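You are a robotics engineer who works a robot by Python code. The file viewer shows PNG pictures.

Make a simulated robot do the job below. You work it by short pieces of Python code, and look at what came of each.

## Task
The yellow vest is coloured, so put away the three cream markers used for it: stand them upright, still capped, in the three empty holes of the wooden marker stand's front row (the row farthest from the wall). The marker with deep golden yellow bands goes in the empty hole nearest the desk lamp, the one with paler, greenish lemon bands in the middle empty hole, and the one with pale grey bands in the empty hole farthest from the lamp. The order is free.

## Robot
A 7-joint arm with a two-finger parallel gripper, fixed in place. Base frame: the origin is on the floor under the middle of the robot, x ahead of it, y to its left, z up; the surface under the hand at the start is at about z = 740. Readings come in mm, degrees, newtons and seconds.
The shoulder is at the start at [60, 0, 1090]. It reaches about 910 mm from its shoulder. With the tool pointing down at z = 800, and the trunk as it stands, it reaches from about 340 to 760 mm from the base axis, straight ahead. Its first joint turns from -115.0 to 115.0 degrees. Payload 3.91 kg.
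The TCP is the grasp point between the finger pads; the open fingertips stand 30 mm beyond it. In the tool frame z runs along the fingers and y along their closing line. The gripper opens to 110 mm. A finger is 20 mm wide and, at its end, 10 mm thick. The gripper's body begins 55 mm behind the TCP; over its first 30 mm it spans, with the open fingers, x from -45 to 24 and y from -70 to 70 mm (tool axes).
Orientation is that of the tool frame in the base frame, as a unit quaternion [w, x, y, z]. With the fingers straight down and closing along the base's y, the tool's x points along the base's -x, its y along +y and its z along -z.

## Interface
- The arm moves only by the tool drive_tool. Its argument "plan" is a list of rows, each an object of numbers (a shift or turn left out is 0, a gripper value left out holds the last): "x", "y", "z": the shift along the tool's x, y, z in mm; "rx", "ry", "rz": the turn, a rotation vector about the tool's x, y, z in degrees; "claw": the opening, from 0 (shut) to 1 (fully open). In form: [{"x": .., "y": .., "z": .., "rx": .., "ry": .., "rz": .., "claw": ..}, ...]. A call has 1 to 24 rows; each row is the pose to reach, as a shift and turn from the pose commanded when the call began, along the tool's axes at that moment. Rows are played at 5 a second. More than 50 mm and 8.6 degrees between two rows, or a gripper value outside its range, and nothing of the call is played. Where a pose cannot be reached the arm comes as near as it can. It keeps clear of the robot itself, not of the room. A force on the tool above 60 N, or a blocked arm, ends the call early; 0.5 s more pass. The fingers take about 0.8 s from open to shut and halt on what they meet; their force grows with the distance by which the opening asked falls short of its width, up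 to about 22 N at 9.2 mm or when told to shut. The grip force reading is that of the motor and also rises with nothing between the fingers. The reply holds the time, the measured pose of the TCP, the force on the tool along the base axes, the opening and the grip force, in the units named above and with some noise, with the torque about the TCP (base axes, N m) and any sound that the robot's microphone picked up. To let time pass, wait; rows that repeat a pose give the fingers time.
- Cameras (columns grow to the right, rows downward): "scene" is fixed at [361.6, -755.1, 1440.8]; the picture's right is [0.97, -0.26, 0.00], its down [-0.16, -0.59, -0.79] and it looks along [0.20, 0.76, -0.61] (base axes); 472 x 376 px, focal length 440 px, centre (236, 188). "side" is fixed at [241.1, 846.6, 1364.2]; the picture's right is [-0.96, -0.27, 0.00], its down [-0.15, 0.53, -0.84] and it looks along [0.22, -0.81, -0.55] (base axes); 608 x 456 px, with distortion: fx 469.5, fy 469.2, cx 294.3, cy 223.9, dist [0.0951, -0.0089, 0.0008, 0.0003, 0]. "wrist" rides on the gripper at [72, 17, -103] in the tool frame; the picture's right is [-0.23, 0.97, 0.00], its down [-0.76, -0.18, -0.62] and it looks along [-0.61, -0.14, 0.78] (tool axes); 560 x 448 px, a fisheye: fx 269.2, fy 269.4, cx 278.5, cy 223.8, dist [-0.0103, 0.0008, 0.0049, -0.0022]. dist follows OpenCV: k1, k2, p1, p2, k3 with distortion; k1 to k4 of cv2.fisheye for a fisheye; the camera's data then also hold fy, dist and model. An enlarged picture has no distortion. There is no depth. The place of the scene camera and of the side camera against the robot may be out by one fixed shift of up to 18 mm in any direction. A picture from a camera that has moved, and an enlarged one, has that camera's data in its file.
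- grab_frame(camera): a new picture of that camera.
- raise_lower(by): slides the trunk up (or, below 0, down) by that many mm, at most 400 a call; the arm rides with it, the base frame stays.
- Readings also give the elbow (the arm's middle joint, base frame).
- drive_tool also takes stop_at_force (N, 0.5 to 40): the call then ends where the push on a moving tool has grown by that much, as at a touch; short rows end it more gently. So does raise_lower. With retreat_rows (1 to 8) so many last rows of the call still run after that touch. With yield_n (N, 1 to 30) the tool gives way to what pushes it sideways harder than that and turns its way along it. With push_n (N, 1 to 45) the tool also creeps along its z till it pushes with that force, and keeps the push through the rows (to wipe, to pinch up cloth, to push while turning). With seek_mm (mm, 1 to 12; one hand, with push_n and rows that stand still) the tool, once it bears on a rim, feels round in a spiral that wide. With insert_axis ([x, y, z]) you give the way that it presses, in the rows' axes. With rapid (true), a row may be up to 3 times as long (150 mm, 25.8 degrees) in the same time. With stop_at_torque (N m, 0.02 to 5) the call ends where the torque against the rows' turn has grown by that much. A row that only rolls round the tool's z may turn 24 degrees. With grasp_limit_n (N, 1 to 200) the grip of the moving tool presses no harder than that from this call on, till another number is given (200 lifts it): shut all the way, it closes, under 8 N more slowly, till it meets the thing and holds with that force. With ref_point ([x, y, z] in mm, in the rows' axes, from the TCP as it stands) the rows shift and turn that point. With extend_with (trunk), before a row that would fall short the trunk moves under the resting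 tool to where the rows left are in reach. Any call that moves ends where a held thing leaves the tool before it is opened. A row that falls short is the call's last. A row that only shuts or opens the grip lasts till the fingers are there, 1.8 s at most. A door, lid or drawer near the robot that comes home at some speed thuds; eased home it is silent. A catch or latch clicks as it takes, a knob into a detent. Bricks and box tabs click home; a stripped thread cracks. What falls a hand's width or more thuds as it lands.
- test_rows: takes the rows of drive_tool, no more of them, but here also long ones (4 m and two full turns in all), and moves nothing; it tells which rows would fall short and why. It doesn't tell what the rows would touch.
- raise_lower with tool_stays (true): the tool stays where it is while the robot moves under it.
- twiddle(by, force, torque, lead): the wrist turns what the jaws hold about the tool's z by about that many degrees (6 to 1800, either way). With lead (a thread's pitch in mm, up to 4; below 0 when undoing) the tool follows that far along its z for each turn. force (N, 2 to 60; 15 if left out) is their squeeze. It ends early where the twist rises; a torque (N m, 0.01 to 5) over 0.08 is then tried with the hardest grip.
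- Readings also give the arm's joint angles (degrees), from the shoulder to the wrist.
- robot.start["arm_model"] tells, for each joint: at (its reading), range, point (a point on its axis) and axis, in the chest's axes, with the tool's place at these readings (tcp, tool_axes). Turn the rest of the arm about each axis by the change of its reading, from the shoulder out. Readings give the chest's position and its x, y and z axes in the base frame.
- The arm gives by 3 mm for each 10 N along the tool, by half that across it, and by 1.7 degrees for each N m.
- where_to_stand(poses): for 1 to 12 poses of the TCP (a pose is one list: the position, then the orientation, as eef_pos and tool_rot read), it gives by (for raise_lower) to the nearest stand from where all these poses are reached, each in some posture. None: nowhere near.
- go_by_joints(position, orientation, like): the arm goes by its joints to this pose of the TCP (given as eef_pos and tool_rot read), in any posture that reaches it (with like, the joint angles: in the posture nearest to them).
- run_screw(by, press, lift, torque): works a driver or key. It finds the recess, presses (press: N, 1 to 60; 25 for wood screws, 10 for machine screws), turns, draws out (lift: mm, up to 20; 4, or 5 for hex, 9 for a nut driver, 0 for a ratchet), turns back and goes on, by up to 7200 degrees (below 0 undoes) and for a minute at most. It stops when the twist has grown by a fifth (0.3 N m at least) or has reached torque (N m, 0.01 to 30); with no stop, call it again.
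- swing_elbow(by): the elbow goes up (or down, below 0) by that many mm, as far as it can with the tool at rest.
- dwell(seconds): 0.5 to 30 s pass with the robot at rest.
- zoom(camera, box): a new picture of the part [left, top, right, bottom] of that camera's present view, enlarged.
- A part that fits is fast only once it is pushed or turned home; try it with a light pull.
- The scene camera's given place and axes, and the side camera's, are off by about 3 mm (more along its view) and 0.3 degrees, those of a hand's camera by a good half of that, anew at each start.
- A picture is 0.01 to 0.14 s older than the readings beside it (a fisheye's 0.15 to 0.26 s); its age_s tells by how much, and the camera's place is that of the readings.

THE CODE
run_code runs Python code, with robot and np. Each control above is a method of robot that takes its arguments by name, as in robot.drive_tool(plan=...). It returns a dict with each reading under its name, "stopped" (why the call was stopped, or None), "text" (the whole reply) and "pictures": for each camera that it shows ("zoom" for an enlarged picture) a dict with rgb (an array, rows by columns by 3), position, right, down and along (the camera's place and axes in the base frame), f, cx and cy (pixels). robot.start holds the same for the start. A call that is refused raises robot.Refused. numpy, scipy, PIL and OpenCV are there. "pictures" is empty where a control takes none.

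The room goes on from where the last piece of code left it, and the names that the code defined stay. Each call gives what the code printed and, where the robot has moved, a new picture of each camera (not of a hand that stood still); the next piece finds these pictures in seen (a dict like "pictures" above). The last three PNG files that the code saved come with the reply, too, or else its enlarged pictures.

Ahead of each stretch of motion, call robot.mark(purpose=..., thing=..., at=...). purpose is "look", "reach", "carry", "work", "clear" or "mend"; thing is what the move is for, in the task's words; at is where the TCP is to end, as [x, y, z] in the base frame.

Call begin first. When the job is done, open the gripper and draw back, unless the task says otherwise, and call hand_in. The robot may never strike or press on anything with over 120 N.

Request:
begin()

```text
The code runs in /workdir/runs/start0.
time_s: 0.0
eef_pos: [413.4, 11.0, 964.5]
tool_rot: [0.0, 0.0, 1.0, 0.0]
ft_force: [0.1, 0.2, 0.4]
ft_torque: [0.05, -0.01, 0.02]
finger_gap: 110.0
grip_force: 0.0
joint angles: [-6.6, 22.8, -5.7, 131.5, 5.1, 25.8, -3.3]
elbow: [242.3, 17.7, 1435.2]
trunk travel left (down, up): [-675.0, 315.0]
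chest position: [-0.3, -0.9, 1090.3]
chest axes: [[1.0, -0.0002, -0.0002], [0.0002, 1.0, 0.0], [0.0002, 0.0, 1.0]]
at 0 s; pictures: scene, wrist, side
```

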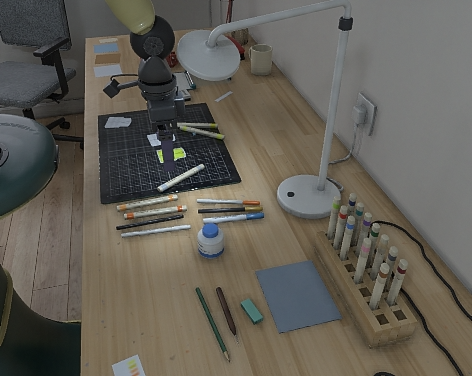

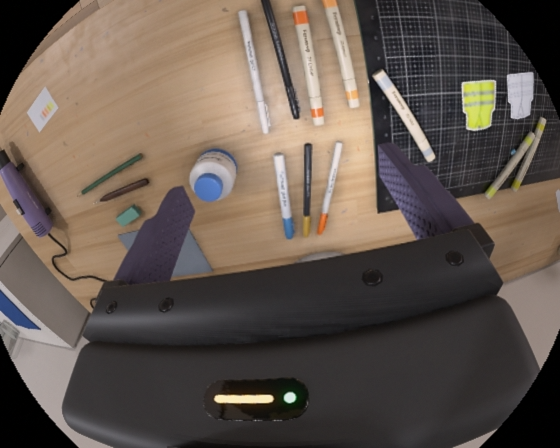

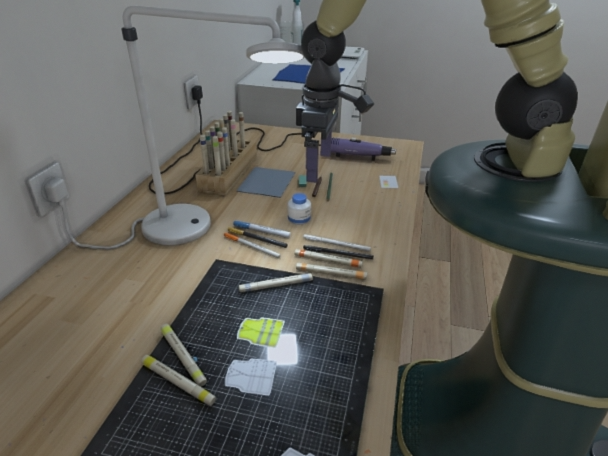

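```python
from PIL import Image
import json
print(robot.start.keys())
print(robot.start['arm_model'])
for k,v in robot.start['pictures'].items():
    print(k, {a:(b if a!='rgb' else b.shape) for a,b in v.items()})
def save(p,name):
    Image.fromarray(np.asarray(p['rgb']).astype(np.uint8)).save(name)
Z={}
r=robot.zoom(camera='scene',box=[300,180,440,360]); Z['sc_stand']=r['pictures']['zoom']; save(Z['sc_stand'],'a.png')
print({a:(b if a!='rgb' else b.shape) for a,b in Z['sc_stand'].items()})
r=robot.zoom(camera='side',box=[180,100,280,200]); Z['si_stand']=r['pictures']['zoom']; save(Z['si_stand'],'b.png')
r=robot.zoom(camera='side',box=[120,250,340,420]); Z['si_mat']=r['pictures']['zoom']; save(Z['si_mat'],'c.png')
```

```text
dict_keys(['stopped', 'text', 'time_s', 'eef_pos', 'tool_rot', 'ft_force', 'ft_torque', 'finger_gap', 'grip_force', 'joint angles', 'elbow', 'trunk travel left (down, up)', 'chest position', 'chest axes', 'pictures', 'arm_model'])
{'at': [-6.6, 22.8, -5.72, 131.54, 5.11, 25.85, -3.26], 'range': [[-112.0, 112.0], [-18.0, 155.0], [-147.0, 147.0], [2.0, 147.0], [-164.0, 164.0], [-115.0, 115.0], [-172.0, 172.0]], 'point': [[59.8, 0.0, -99.8], [59.8, 0.0, 0.2], [104.7, 5.1, 107.7], [243.9, 17.5, 343.9], [321.1, 16.4, 270.5], [413.3, 11.2, 79.9], [413.3, 11.2, 9.9]], 'axis': [[0.0002, 0.0, -1.0], [-0.115, 0.9934, 0.0], [0.3848, 0.0445, 0.9219], [-0.0231, 0.999, -0.0386], [0.4354, -0.0247, -0.8999], [0.0571, 0.9984, 0.0002], [0.0002, 0.0002, -1.0]], 'slides': [False, False, False, False, False, False, False], 'tcp': [413.4, 11.2, -125.1], 'tool_axes': [[-1.0, 0.0003, -0.0002], [0.0003, 1.0, 0.0002], [0.0002, 0.0002, -1.0]]}
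scene {'position': array([ 361.6, -755.1, 1440.8]), 'right': array([ 0.9665, -0.2566,  0.    ]), 'down': array([-0.1577, -0.594 , -0.7889]), 'along': array([ 0.2024,  0.7625, -0.6145]), 'f': 440.0, 'cx': 236.0, 'cy': 188.0, 'age_s': 0.017, 'rgb': (376, 472, 3)}
wrist {'position': array([ 340.3,   27.7, 1067.1]), 'right': array([ 2.266e-01,  9.739e-01, -7.000e-04]), 'down': array([ 0.7617, -0.1767,  0.6234]), 'along': array([ 0.607 , -0.1418, -0.782 ]), 'f': 269.2, 'cx': 278.5, 'cy': 223.8, 'fy': 269.4, 'dist': array([-0.0103,  0.0008,  0.0049, -0.0022]), 'model': 'fisheye', 'age_s': 0.168, 'rgb': (448, 560, 3)}
side {'position': array([ 241.1,  846.6, 1364.2]), 'right': array([-0.964 , -0.2661,  0.    ]), 'down': array([-0.1452,  0.5263, -0.8378]), 'along': array([ 0.2229, -0.8076, -0.5459]), 'f': 469.5, 'cx': 294.3, 'cy': 223.9, 'fy': 469.2, 'dist': array([ 0.0951, -0.0089,  0.0008,  0.0003,  0.    ]), 'model': 'radial', 'age_s': 0.03, 'rgb': (456, 608, 3)}
{'position': array([ 361.6, -755.1, 1440.8]), 'right': array([ 0.9665, -0.2566,  0.    ]), 'down': array([-0.1577, -0.594 , -0.7889]), 'along': array([ 0.2024,  0.7625, -0.6145]), 'f': 919.2, 'cx': -21.0, 'cy': 16.7, 'age_s': 0.017, 'rgb': (376, 472, 3)}
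at 0 s; pictures: a.png, b.png, c.png
```

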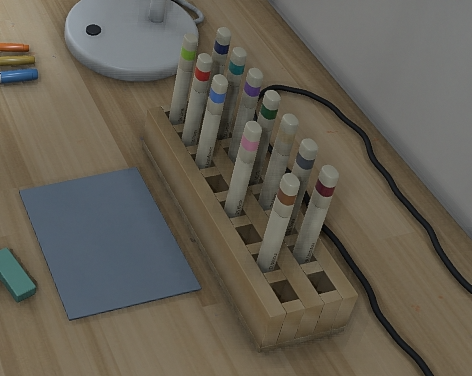

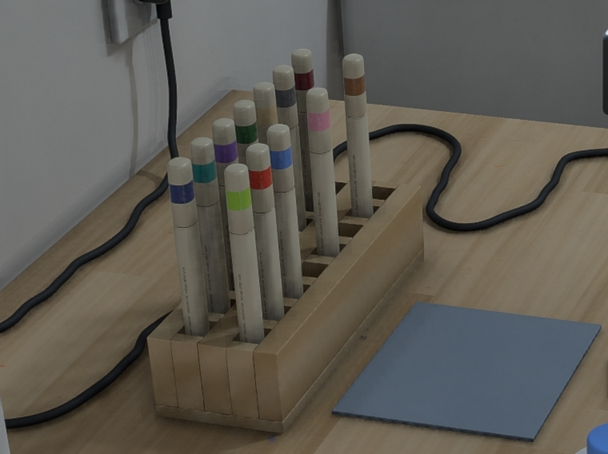

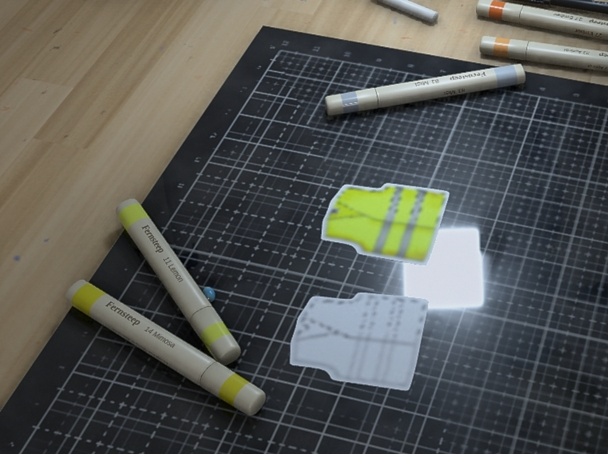

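```python
def zoom(cam,box,key,fn=None,scale=2):
    r=robot.zoom(camera=cam,box=box); p=r['pictures']['zoom']; Z[key]=p
    im=Image.fromarray(np.asarray(p['rgb']).astype(np.uint8))
    if scale!=1: im=im.resize((im.width*scale,im.height*scale),Image.BICUBIC)
    im.save(fn or key+'.png')
    print(key,p['rgb'].shape,p['f'],p['cx'],p['cy'])
    return p
zoom('side',[130,315,230,415],'si_y')
zoom('side',[225,240,385,305],'si_g')
zoom('scene',[145,110,245,200],'sc_m')
```

```text
si_y (454, 608, 3) 2175.4 825.5 -416.3
si_g (454, 608, 3) 1789.4 263.4 42.4
sc_m (376, 472, 3) 1838.3 407.3 325.9
at 0 s; pictures: si_y.png, si_g.png, sc_m.png
```

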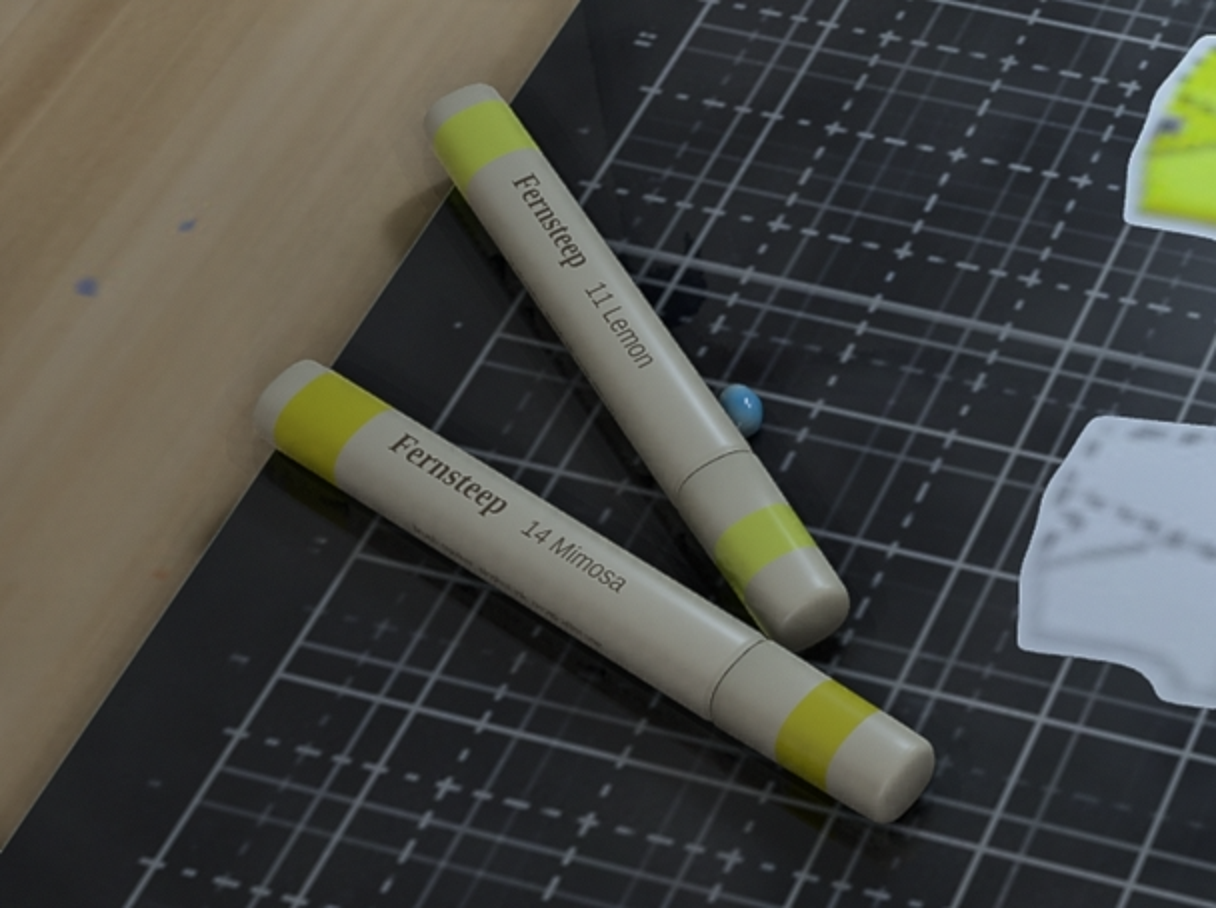

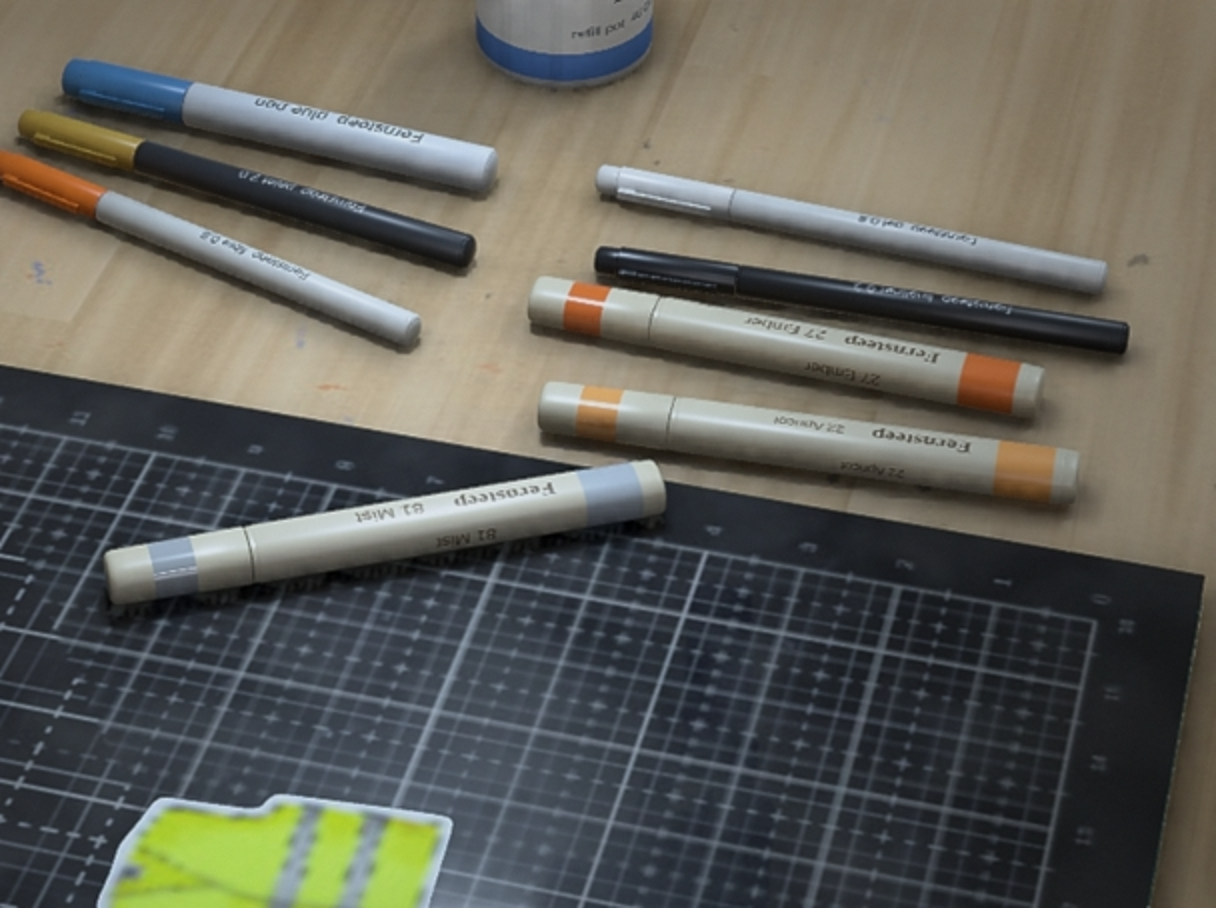

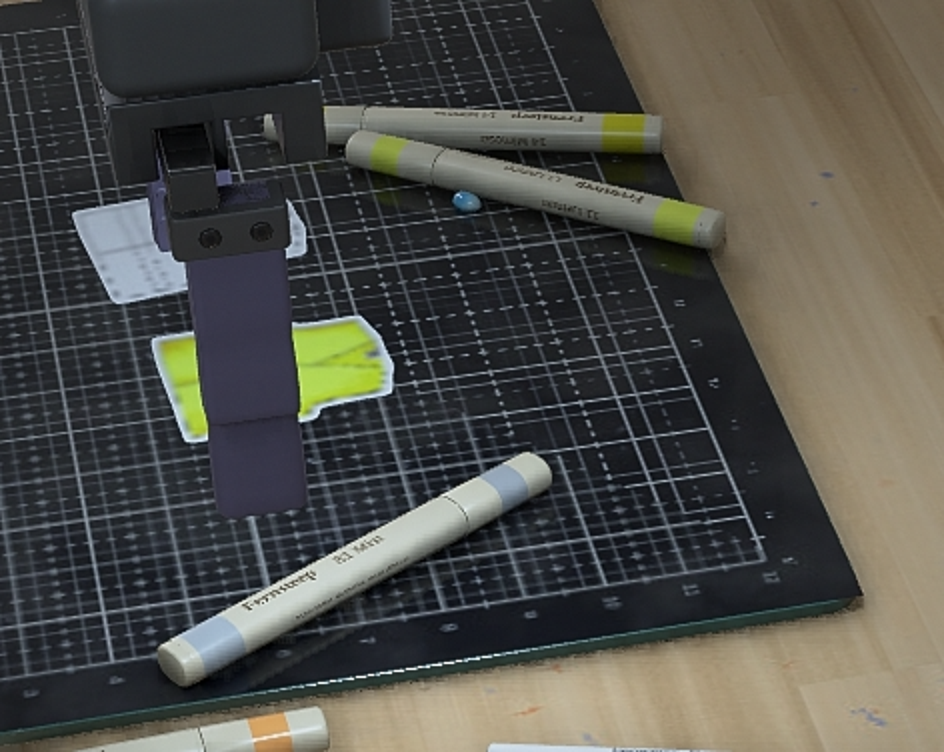

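```python
zoom('wrist',[470,105,560,210],'w_y')
zoom('wrist',[355,55,455,175],'w_g')
zoom('scene',[335,255,425,350],'sc_h')
```

```text
w_y (560, 560, 3) 268.9 -17.0 576.6
w_g (560, 560, 3) 794.1 -209.0 709.6
sc_h (376, 472, 3) 1741.6 -333.9 -265.2
at 0 s; pictures: w_y.png, w_g.png, sc_h.png
```

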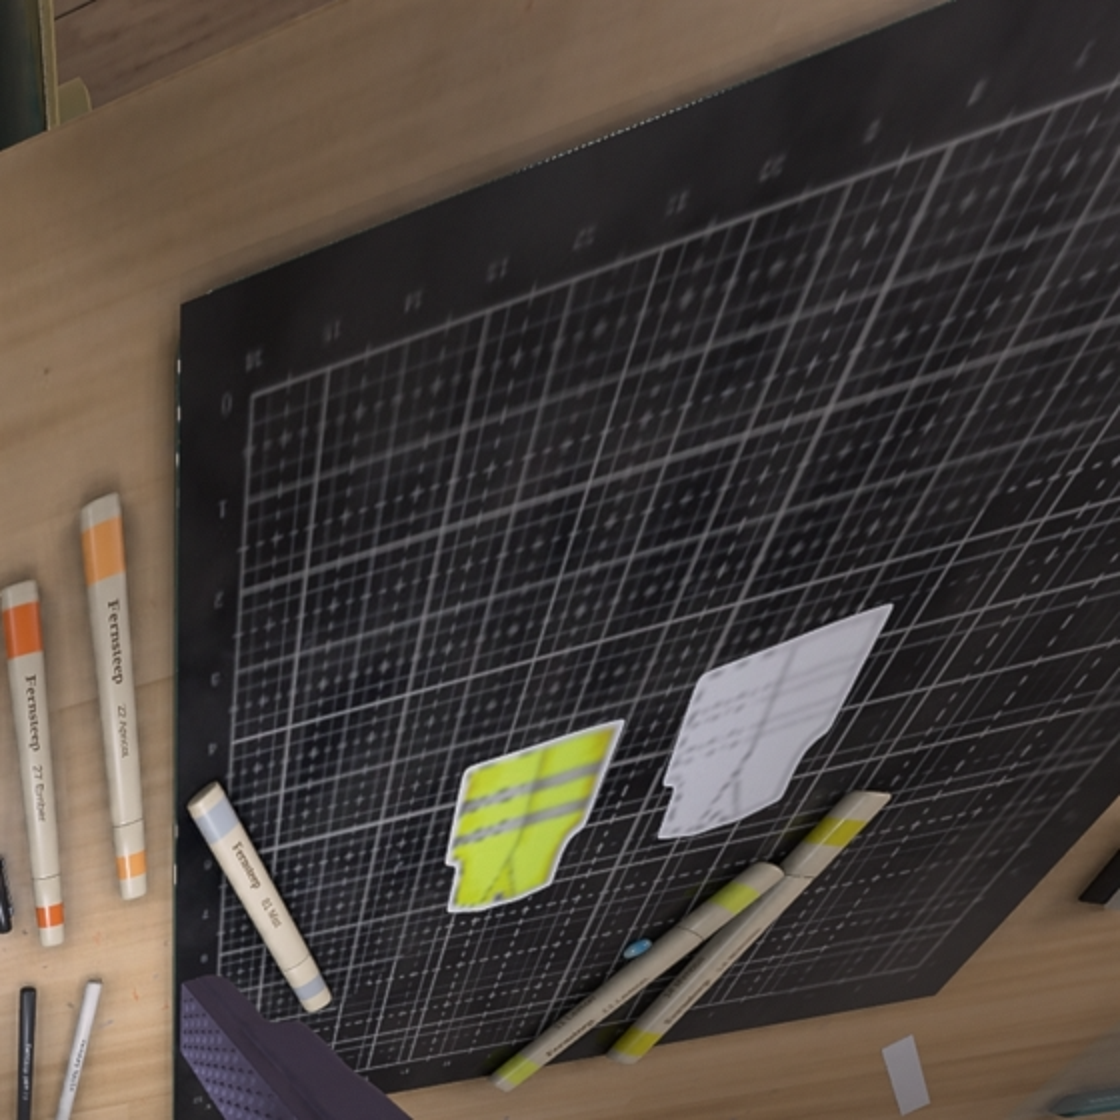

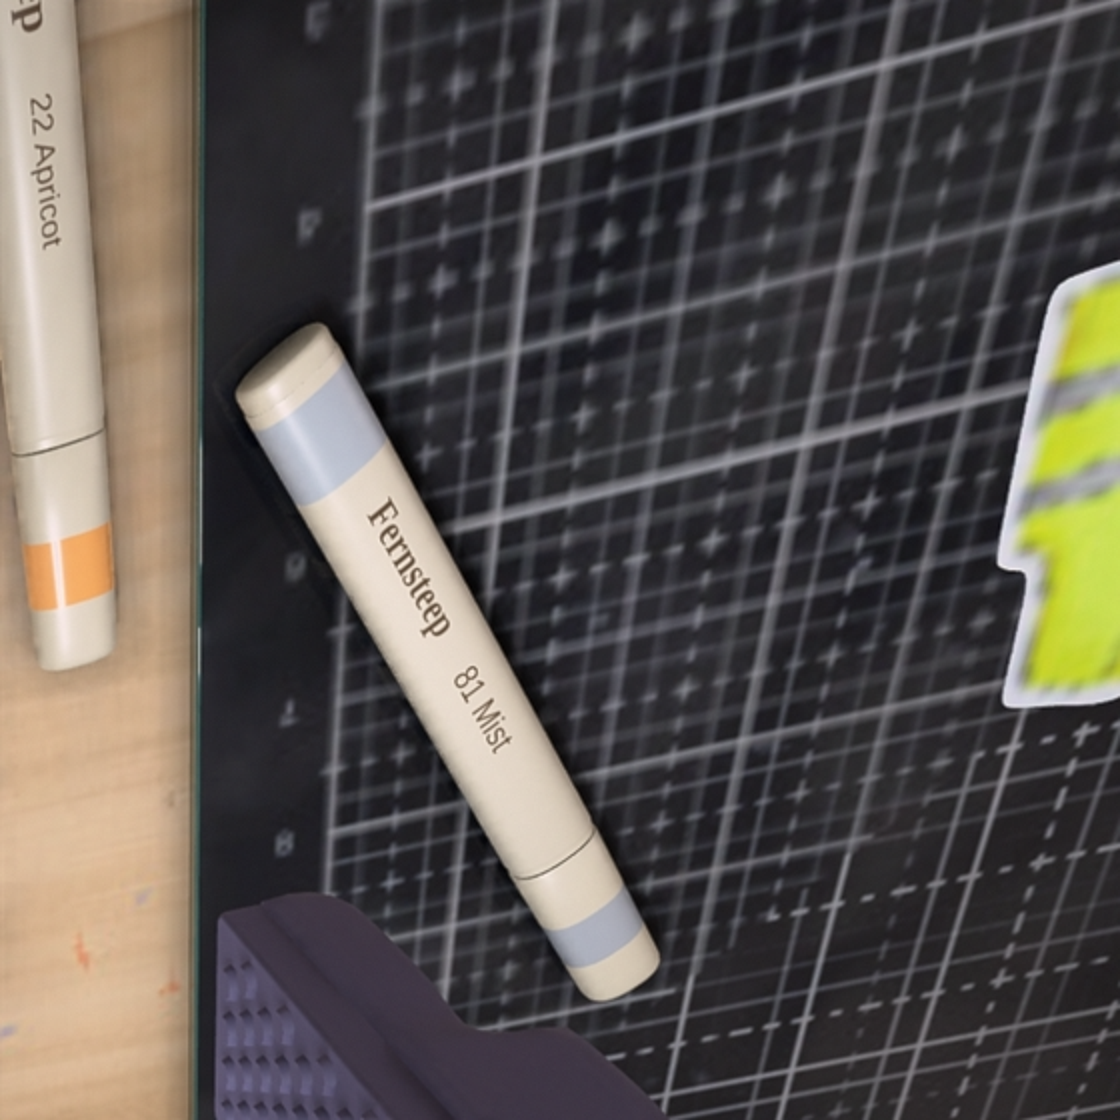

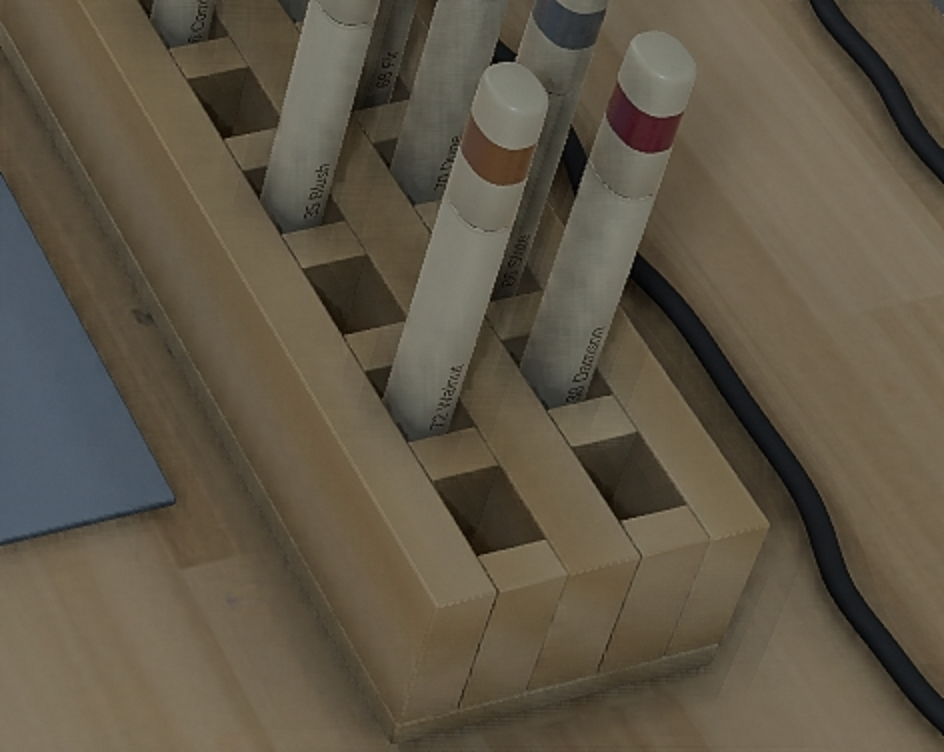

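```python
import cv2
from scipy.spatial.transform import Rotation as Rot
def ray(p,u,v,s=1):
    if s!=1: u=(u+0.5)/s-0.5; v=(v+0.5)/s-0.5
    fx=p['f']; fy=p.get('fy',fx)
    if p.get('model')=='fisheye':
        K=np.array([[fx,0,p['cx']],[0,fy,p['cy']],[0,0,1.]])
        xd=(u-p['cx'])/fx; yd=(v-p['cy'])/fy; rd=np.hypot(xd,yd); th=rd; k=p['dist']
        for _ in range(20): th=rd/(1+k[0]*th**2+k[1]*th**4+k[2]*th**6+k[3]*th**8)
        d=np.array([np.sin(th)*xd/max(rd,1e-9),np.sin(th)*yd/max(rd,1e-9),np.cos(th)])
    elif p.get('model')=='radial':
        K=np.array([[fx,0,p['cx']],[0,fy,p['cy']],[0,0,1.]])
        q=cv2.undistortPoints(np.array([[[u,v]]],float),K,np.array(p['dist']))[0,0]; d=np.array([q[0],q[1],1])
    else: d=np.array([(u-p['cx'])/fx,(v-p['cy'])/fy,1])
    w=d[0]*np.array(p['right'])+d[1]*np.array(p['down'])+d[2]*np.array(p['along'])
    return np.array(p['position'],float), w/np.linalg.norm(w)
def proj(p,X,s=1):
    X=np.array(X,float)-p['position']; d=np.array([X@p['right'],X@p['down'],X@p['along']])
    fx=p['f']; fy=p.get('fy',fx)
    if p.get('model')=='fisheye':
        r=np.hypot(d[0],d[1]); th=np.arctan2(r,d[2]); k=p['dist']
        rd=th*(1+k[0]*th**2+k[1]*th**4+k[2]*th**6+k[3]*th**8); x,y=d[0]/r*rd,d[1]/r*rd
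    else:
        x,y=d[0]/d[2],d[1]/d[2]
        if p.get('model')=='radial':
            k=p['dist']; r2=x*x+y*y; c=1+k[0]*r2+k[1]*r2*r2
            x,y=x*c+2*k[2]*x*y+k[3]*(r2+2*x*x), y*c+k[2]*(r2+2*y*y)+2*k[3]*x*y
    u,v=fx*x+p['cx'],fy*y+p['cy']
    return np.array([(u+.5)*s-.5,(v+.5)*s-.5])
def onz(p,u,v,z,s=1):
    o,d=ray(p,u,v,s); return o+d*(z-o[2])/d[2]
def tri(*rs):
    A=np.zeros((3,3));b=np.zeros(3)
    for o,d in rs:
        M=np.eye(3)-np.outer(d,d);A+=M;b+=M@o
    X=np.linalg.solve(A,b)
    return X,[float(np.linalg.norm(np.cross(X-o,d))) for o,d in rs]
np.set_printoptions(precision=1,suppress=True)
for k in ['w_y','w_g']: print({a:b for a,b in Z[k].items() if a!='rgb'})
# mat corner (near robot, right)
print('matcorner',tri(ray(Z['w_y'],181,303,2),ray(Z['si_g'],1204,575,2)))
print('bead',tri(ray(Z['w_y'],637,948,2),ray(Z['si_y'],741,409,2),ray(Z['sc_m'],466,202,2)))
print('bead ws',tri(ray(Z['w_y'],637,948,2),ray(Z['si_y'],741,409,2)))
print('bead wc',tri(ray(Z['w_y'],637,948,2),ray(Z['sc_m'],466,202,2)))
print('bead sc',tri(ray(Z['si_y'],741,409,2),ray(Z['sc_m'],466,202,2)))
for z in [740,743,750]:
  print(z,'bead',onz(Z['w_y'],637,948,z,2),onz(Z['si_y'],741,409,z,2),onz(Z['sc_m'],466,202,z,2))
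  print('mist tail',onz(Z['w_g'],283,362,z,2),onz(Z['si_g'],660,487,z,2),onz(Z['sc_m'],175,665,z,2))
  print('mist cap',onz(Z['w_g'],622,982,z,2),onz(Z['si_g'],108,578,z,2),onz(Z['sc_m'],542,467,z,2))
```

```text
{'position': array([ 340.3,   27.7, 1067.1]), 'right': array([ 0.2,  1. , -0. ]), 'down': array([ 0.8, -0.2,  0.6]), 'along': array([ 0.6, -0.1, -0.8]), 'f': 268.9, 'cx': -17.0, 'cy': 576.6, 'age_s': 0.168}
{'position': array([ 340.3,   27.7, 1067.1]), 'right': array([ 0.2,  1. , -0. ]), 'down': array([ 0.8, -0.2,  0.6]), 'along': array([ 0.6, -0.1, -0.8]), 'f': 794.1, 'cx': -209.0, 'cy': 709.6, 'age_s': 0.168}
matcorner (array([255.8, 120.9, 756.1]), [4.666074728792376, 4.6660747287923945])
bead (array([532.3, 381.5, 754.4]), [7.622906604132113, 5.910617386236007, 1.874334179199933])
bead ws (array([531.8, 381. , 753.4]), [6.743110114474643, 6.743110114474736])
bead wc (array([532.6, 390.9, 746.3]), [4.331994292521349, 4.331994292521194])
bead sc (array([535.3, 381.5, 757. ]), [2.0694542271396035, 2.069454227139351])
740 bead [531.9 392.8 740. ] [545.9 368.  740. ] [537.4 408.1 740. ]
mist tail [394.8 138.4 740. ] [407.8 106.9 740. ] [399.7 159.  740. ]
mist cap [527.2 214.3 740. ] [539.3 182.1 740. ] [530.5 234.4 740. ]
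743 bead [530.1 389.5 743. ] [544.4 370.3 743. ] [536.7 403.2 743. ]
mist tail [394.3 137.4 743. ] [407.  110.4 743. ] [399.6 155.1 743. ]
mist cap [525.5 212.6 743. ] [537.8 185.3 743. ] [529.8 230.2 743. ]
750 bead [526.  381.6 750. ] [541.  375.7 750. ] [534.9 391.5 750. ]
mist tail [393.2 135.1 750. ] [405.1 118.7 750. ] [399.2 146.  750. ]
mist cap [521.5 208.6 750. ] [534.5 192.7 750. ] [528.1 220.3 750. ]
at 0 s; pictures: none, as the robot has not moved
```

```python
zoom('scene',[135,105,205,175],'sc_f')
zoom('side',[275,115,355,190],'si_f')
zoom('wrist',[20,70,260,290],'w_l')
```

```text
sc_f (376, 472, 3) 2363.5 590.5 445.8
si_f (454, 608, 3) 2859.9 178.2 660.8
w_l (560, 560, 3) 221.5 474.7 474.7
at 0 s; pictures: sc_f.png, si_f.png, w_l.png
```

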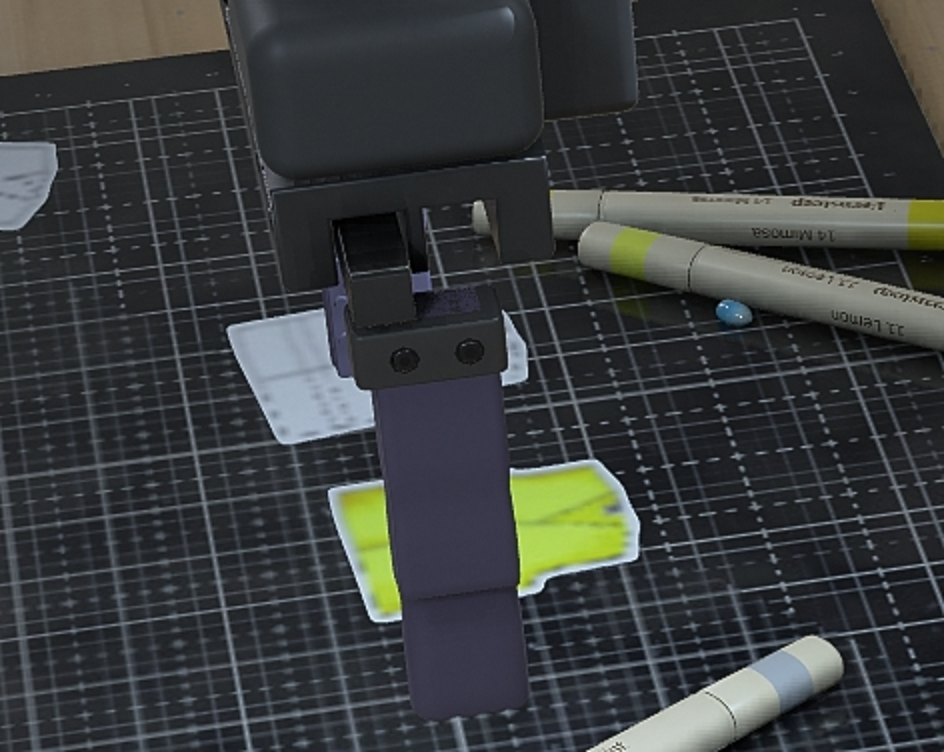

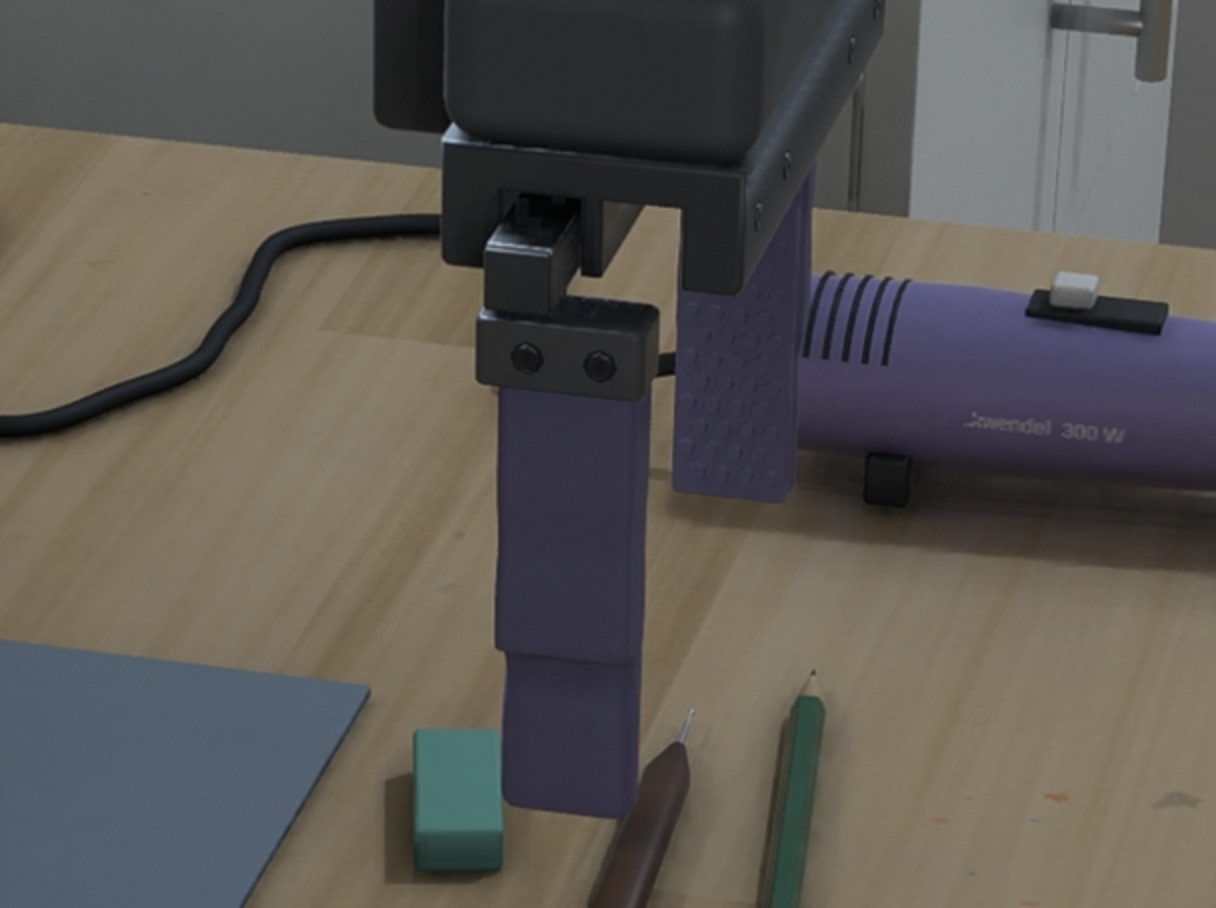

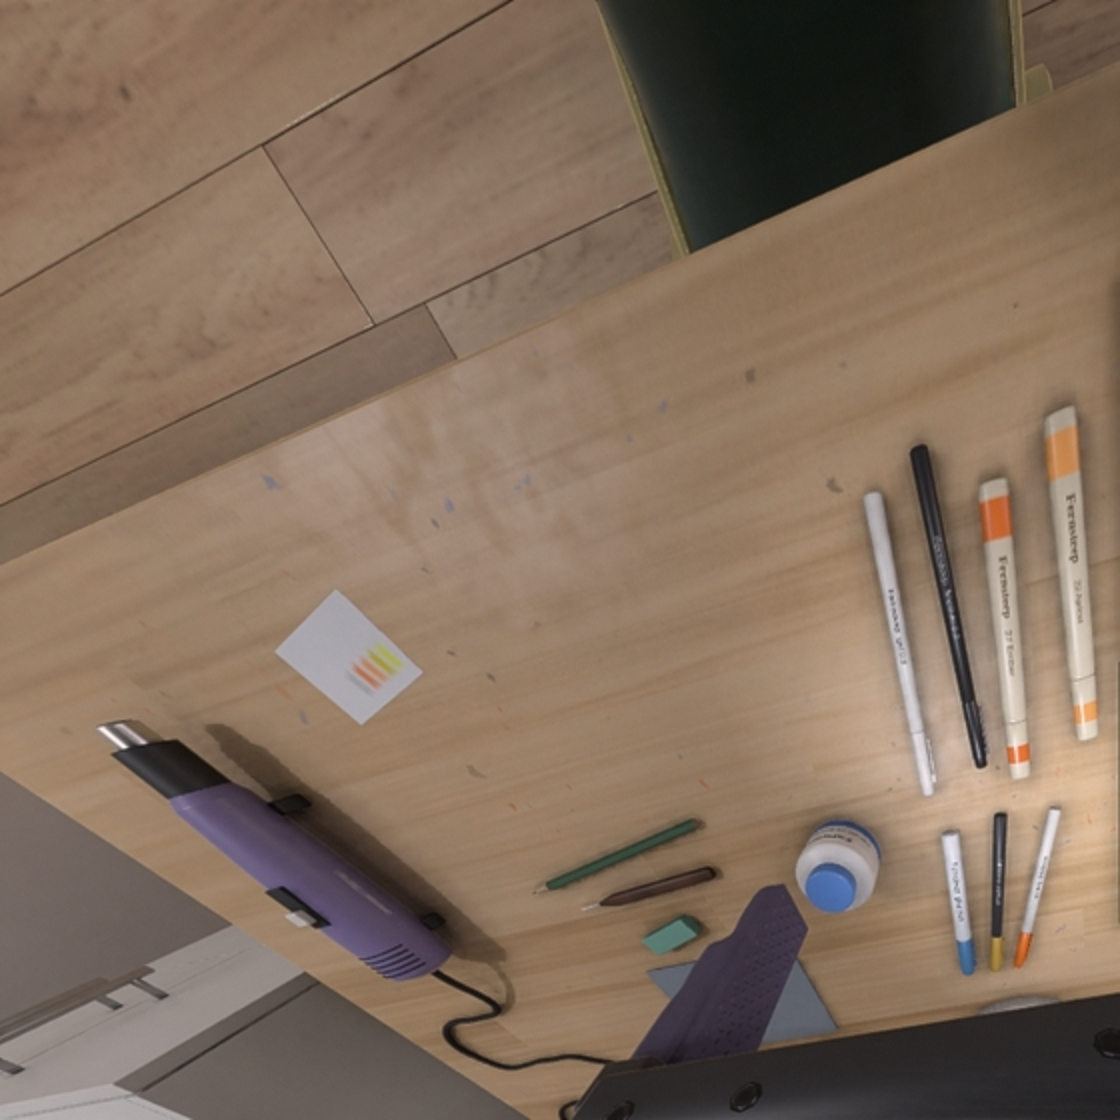

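```python
zoom('scene',[185,255,345,376],'sc_p')
zoom('side',[230,160,410,230],'si_p')
zoom('side',[190,110,265,200],'si_h')
```

```text
sc_p (376, 472, 3) 1298.1 150.4 -178.6
si_p (454, 608, 3) 1592.6 217.6 325.1
si_h (454, 608, 3) 2381.6 641.3 575.0
at 0 s; pictures: sc_p.png, si_p.png, si_h.png
```

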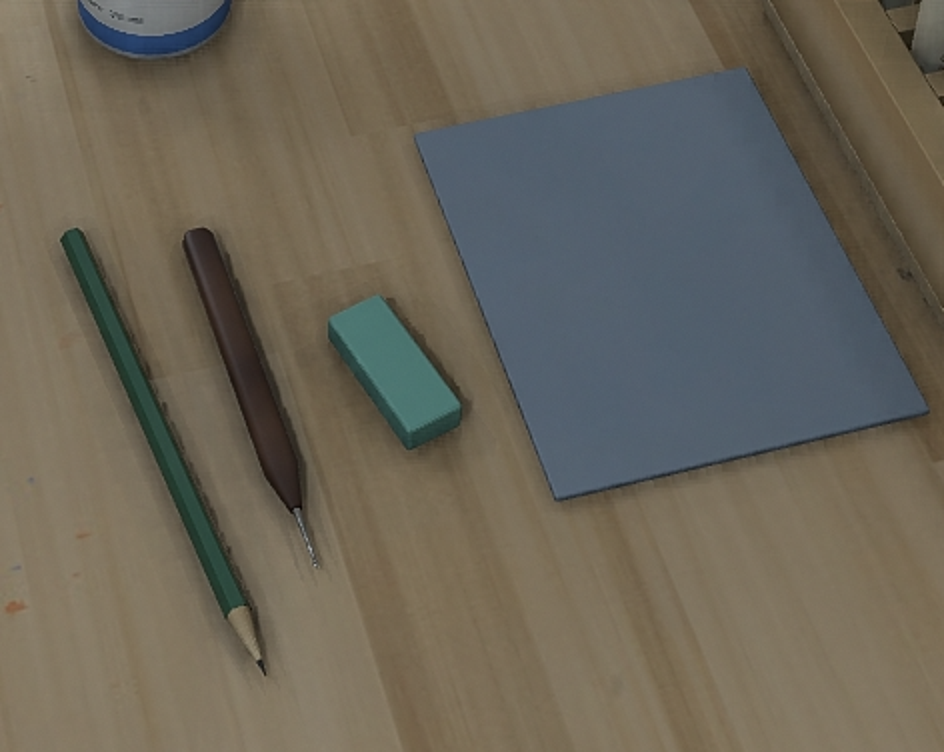

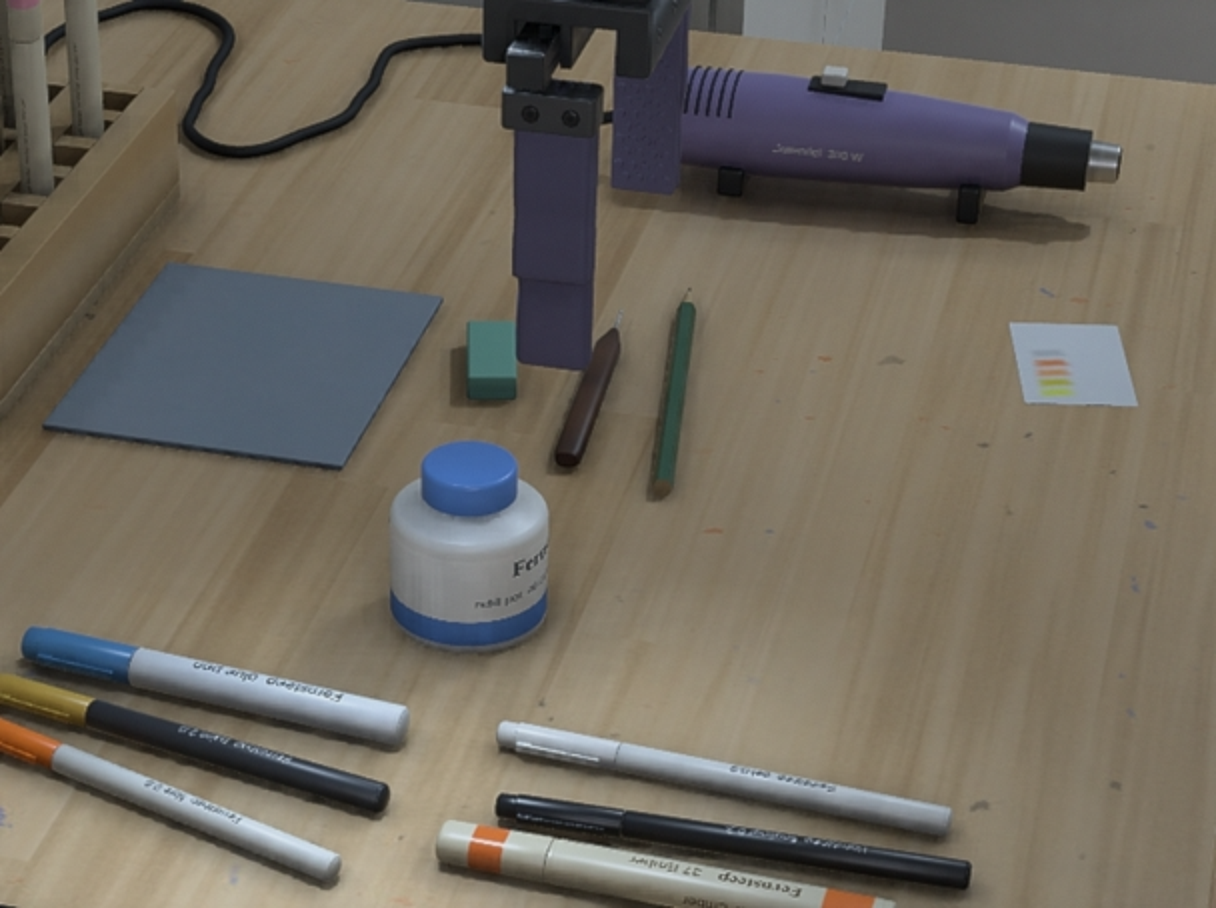

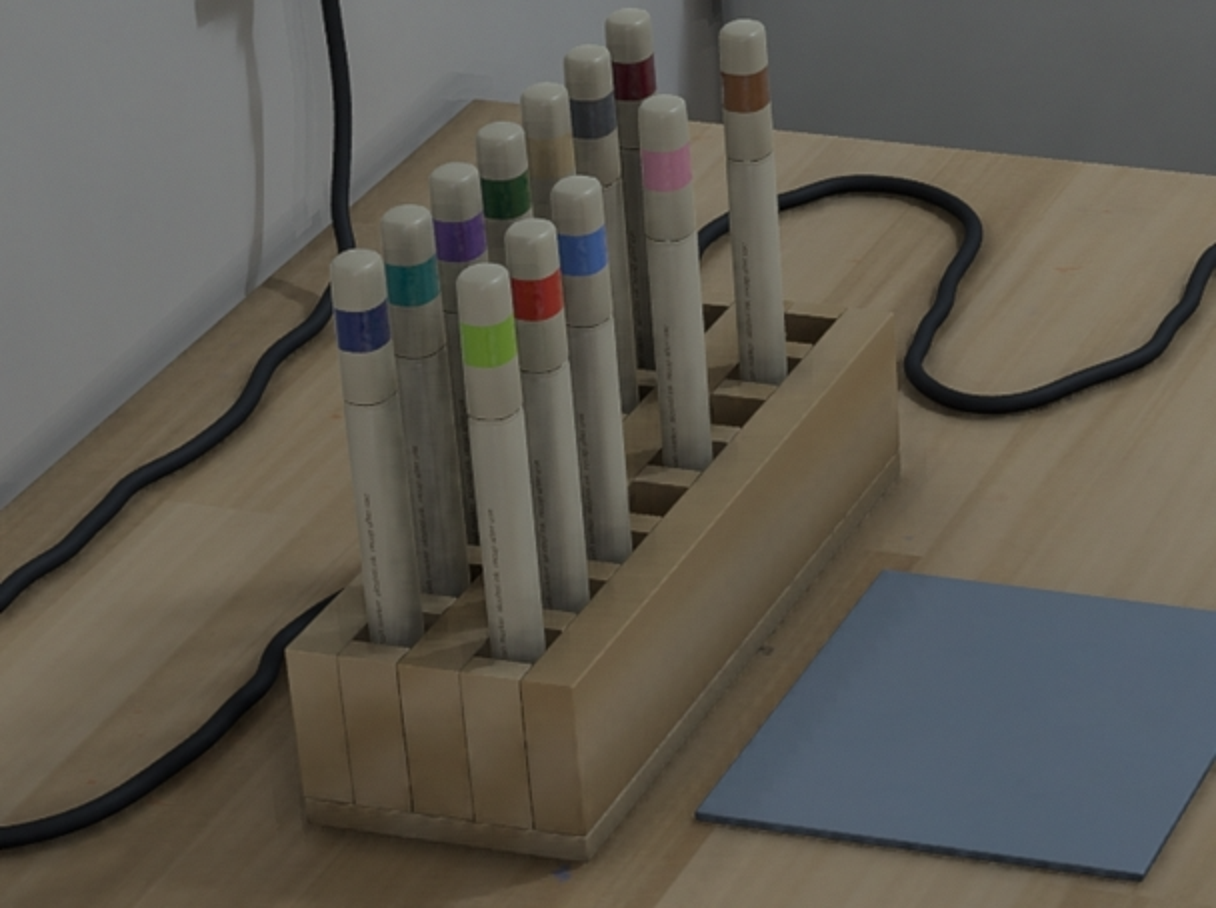

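```python
zoom('scene',[305,190,395,280],'sc_h2')
zoom('side',[100,0,340,260],'si_lamp')
zoom('scene',[160,0,400,230],'sc_lamp')
```

```text
sc_h2 (376, 472, 3) 1838.3 -240.3 -8.4
si_lamp (454, 608, 3) 834.4 433.3 390.2
sc_lamp (376, 472, 3) 719.3 164.1 307.3
at 0 s; pictures: sc_h2.png, si_lamp.png, sc_lamp.png
```

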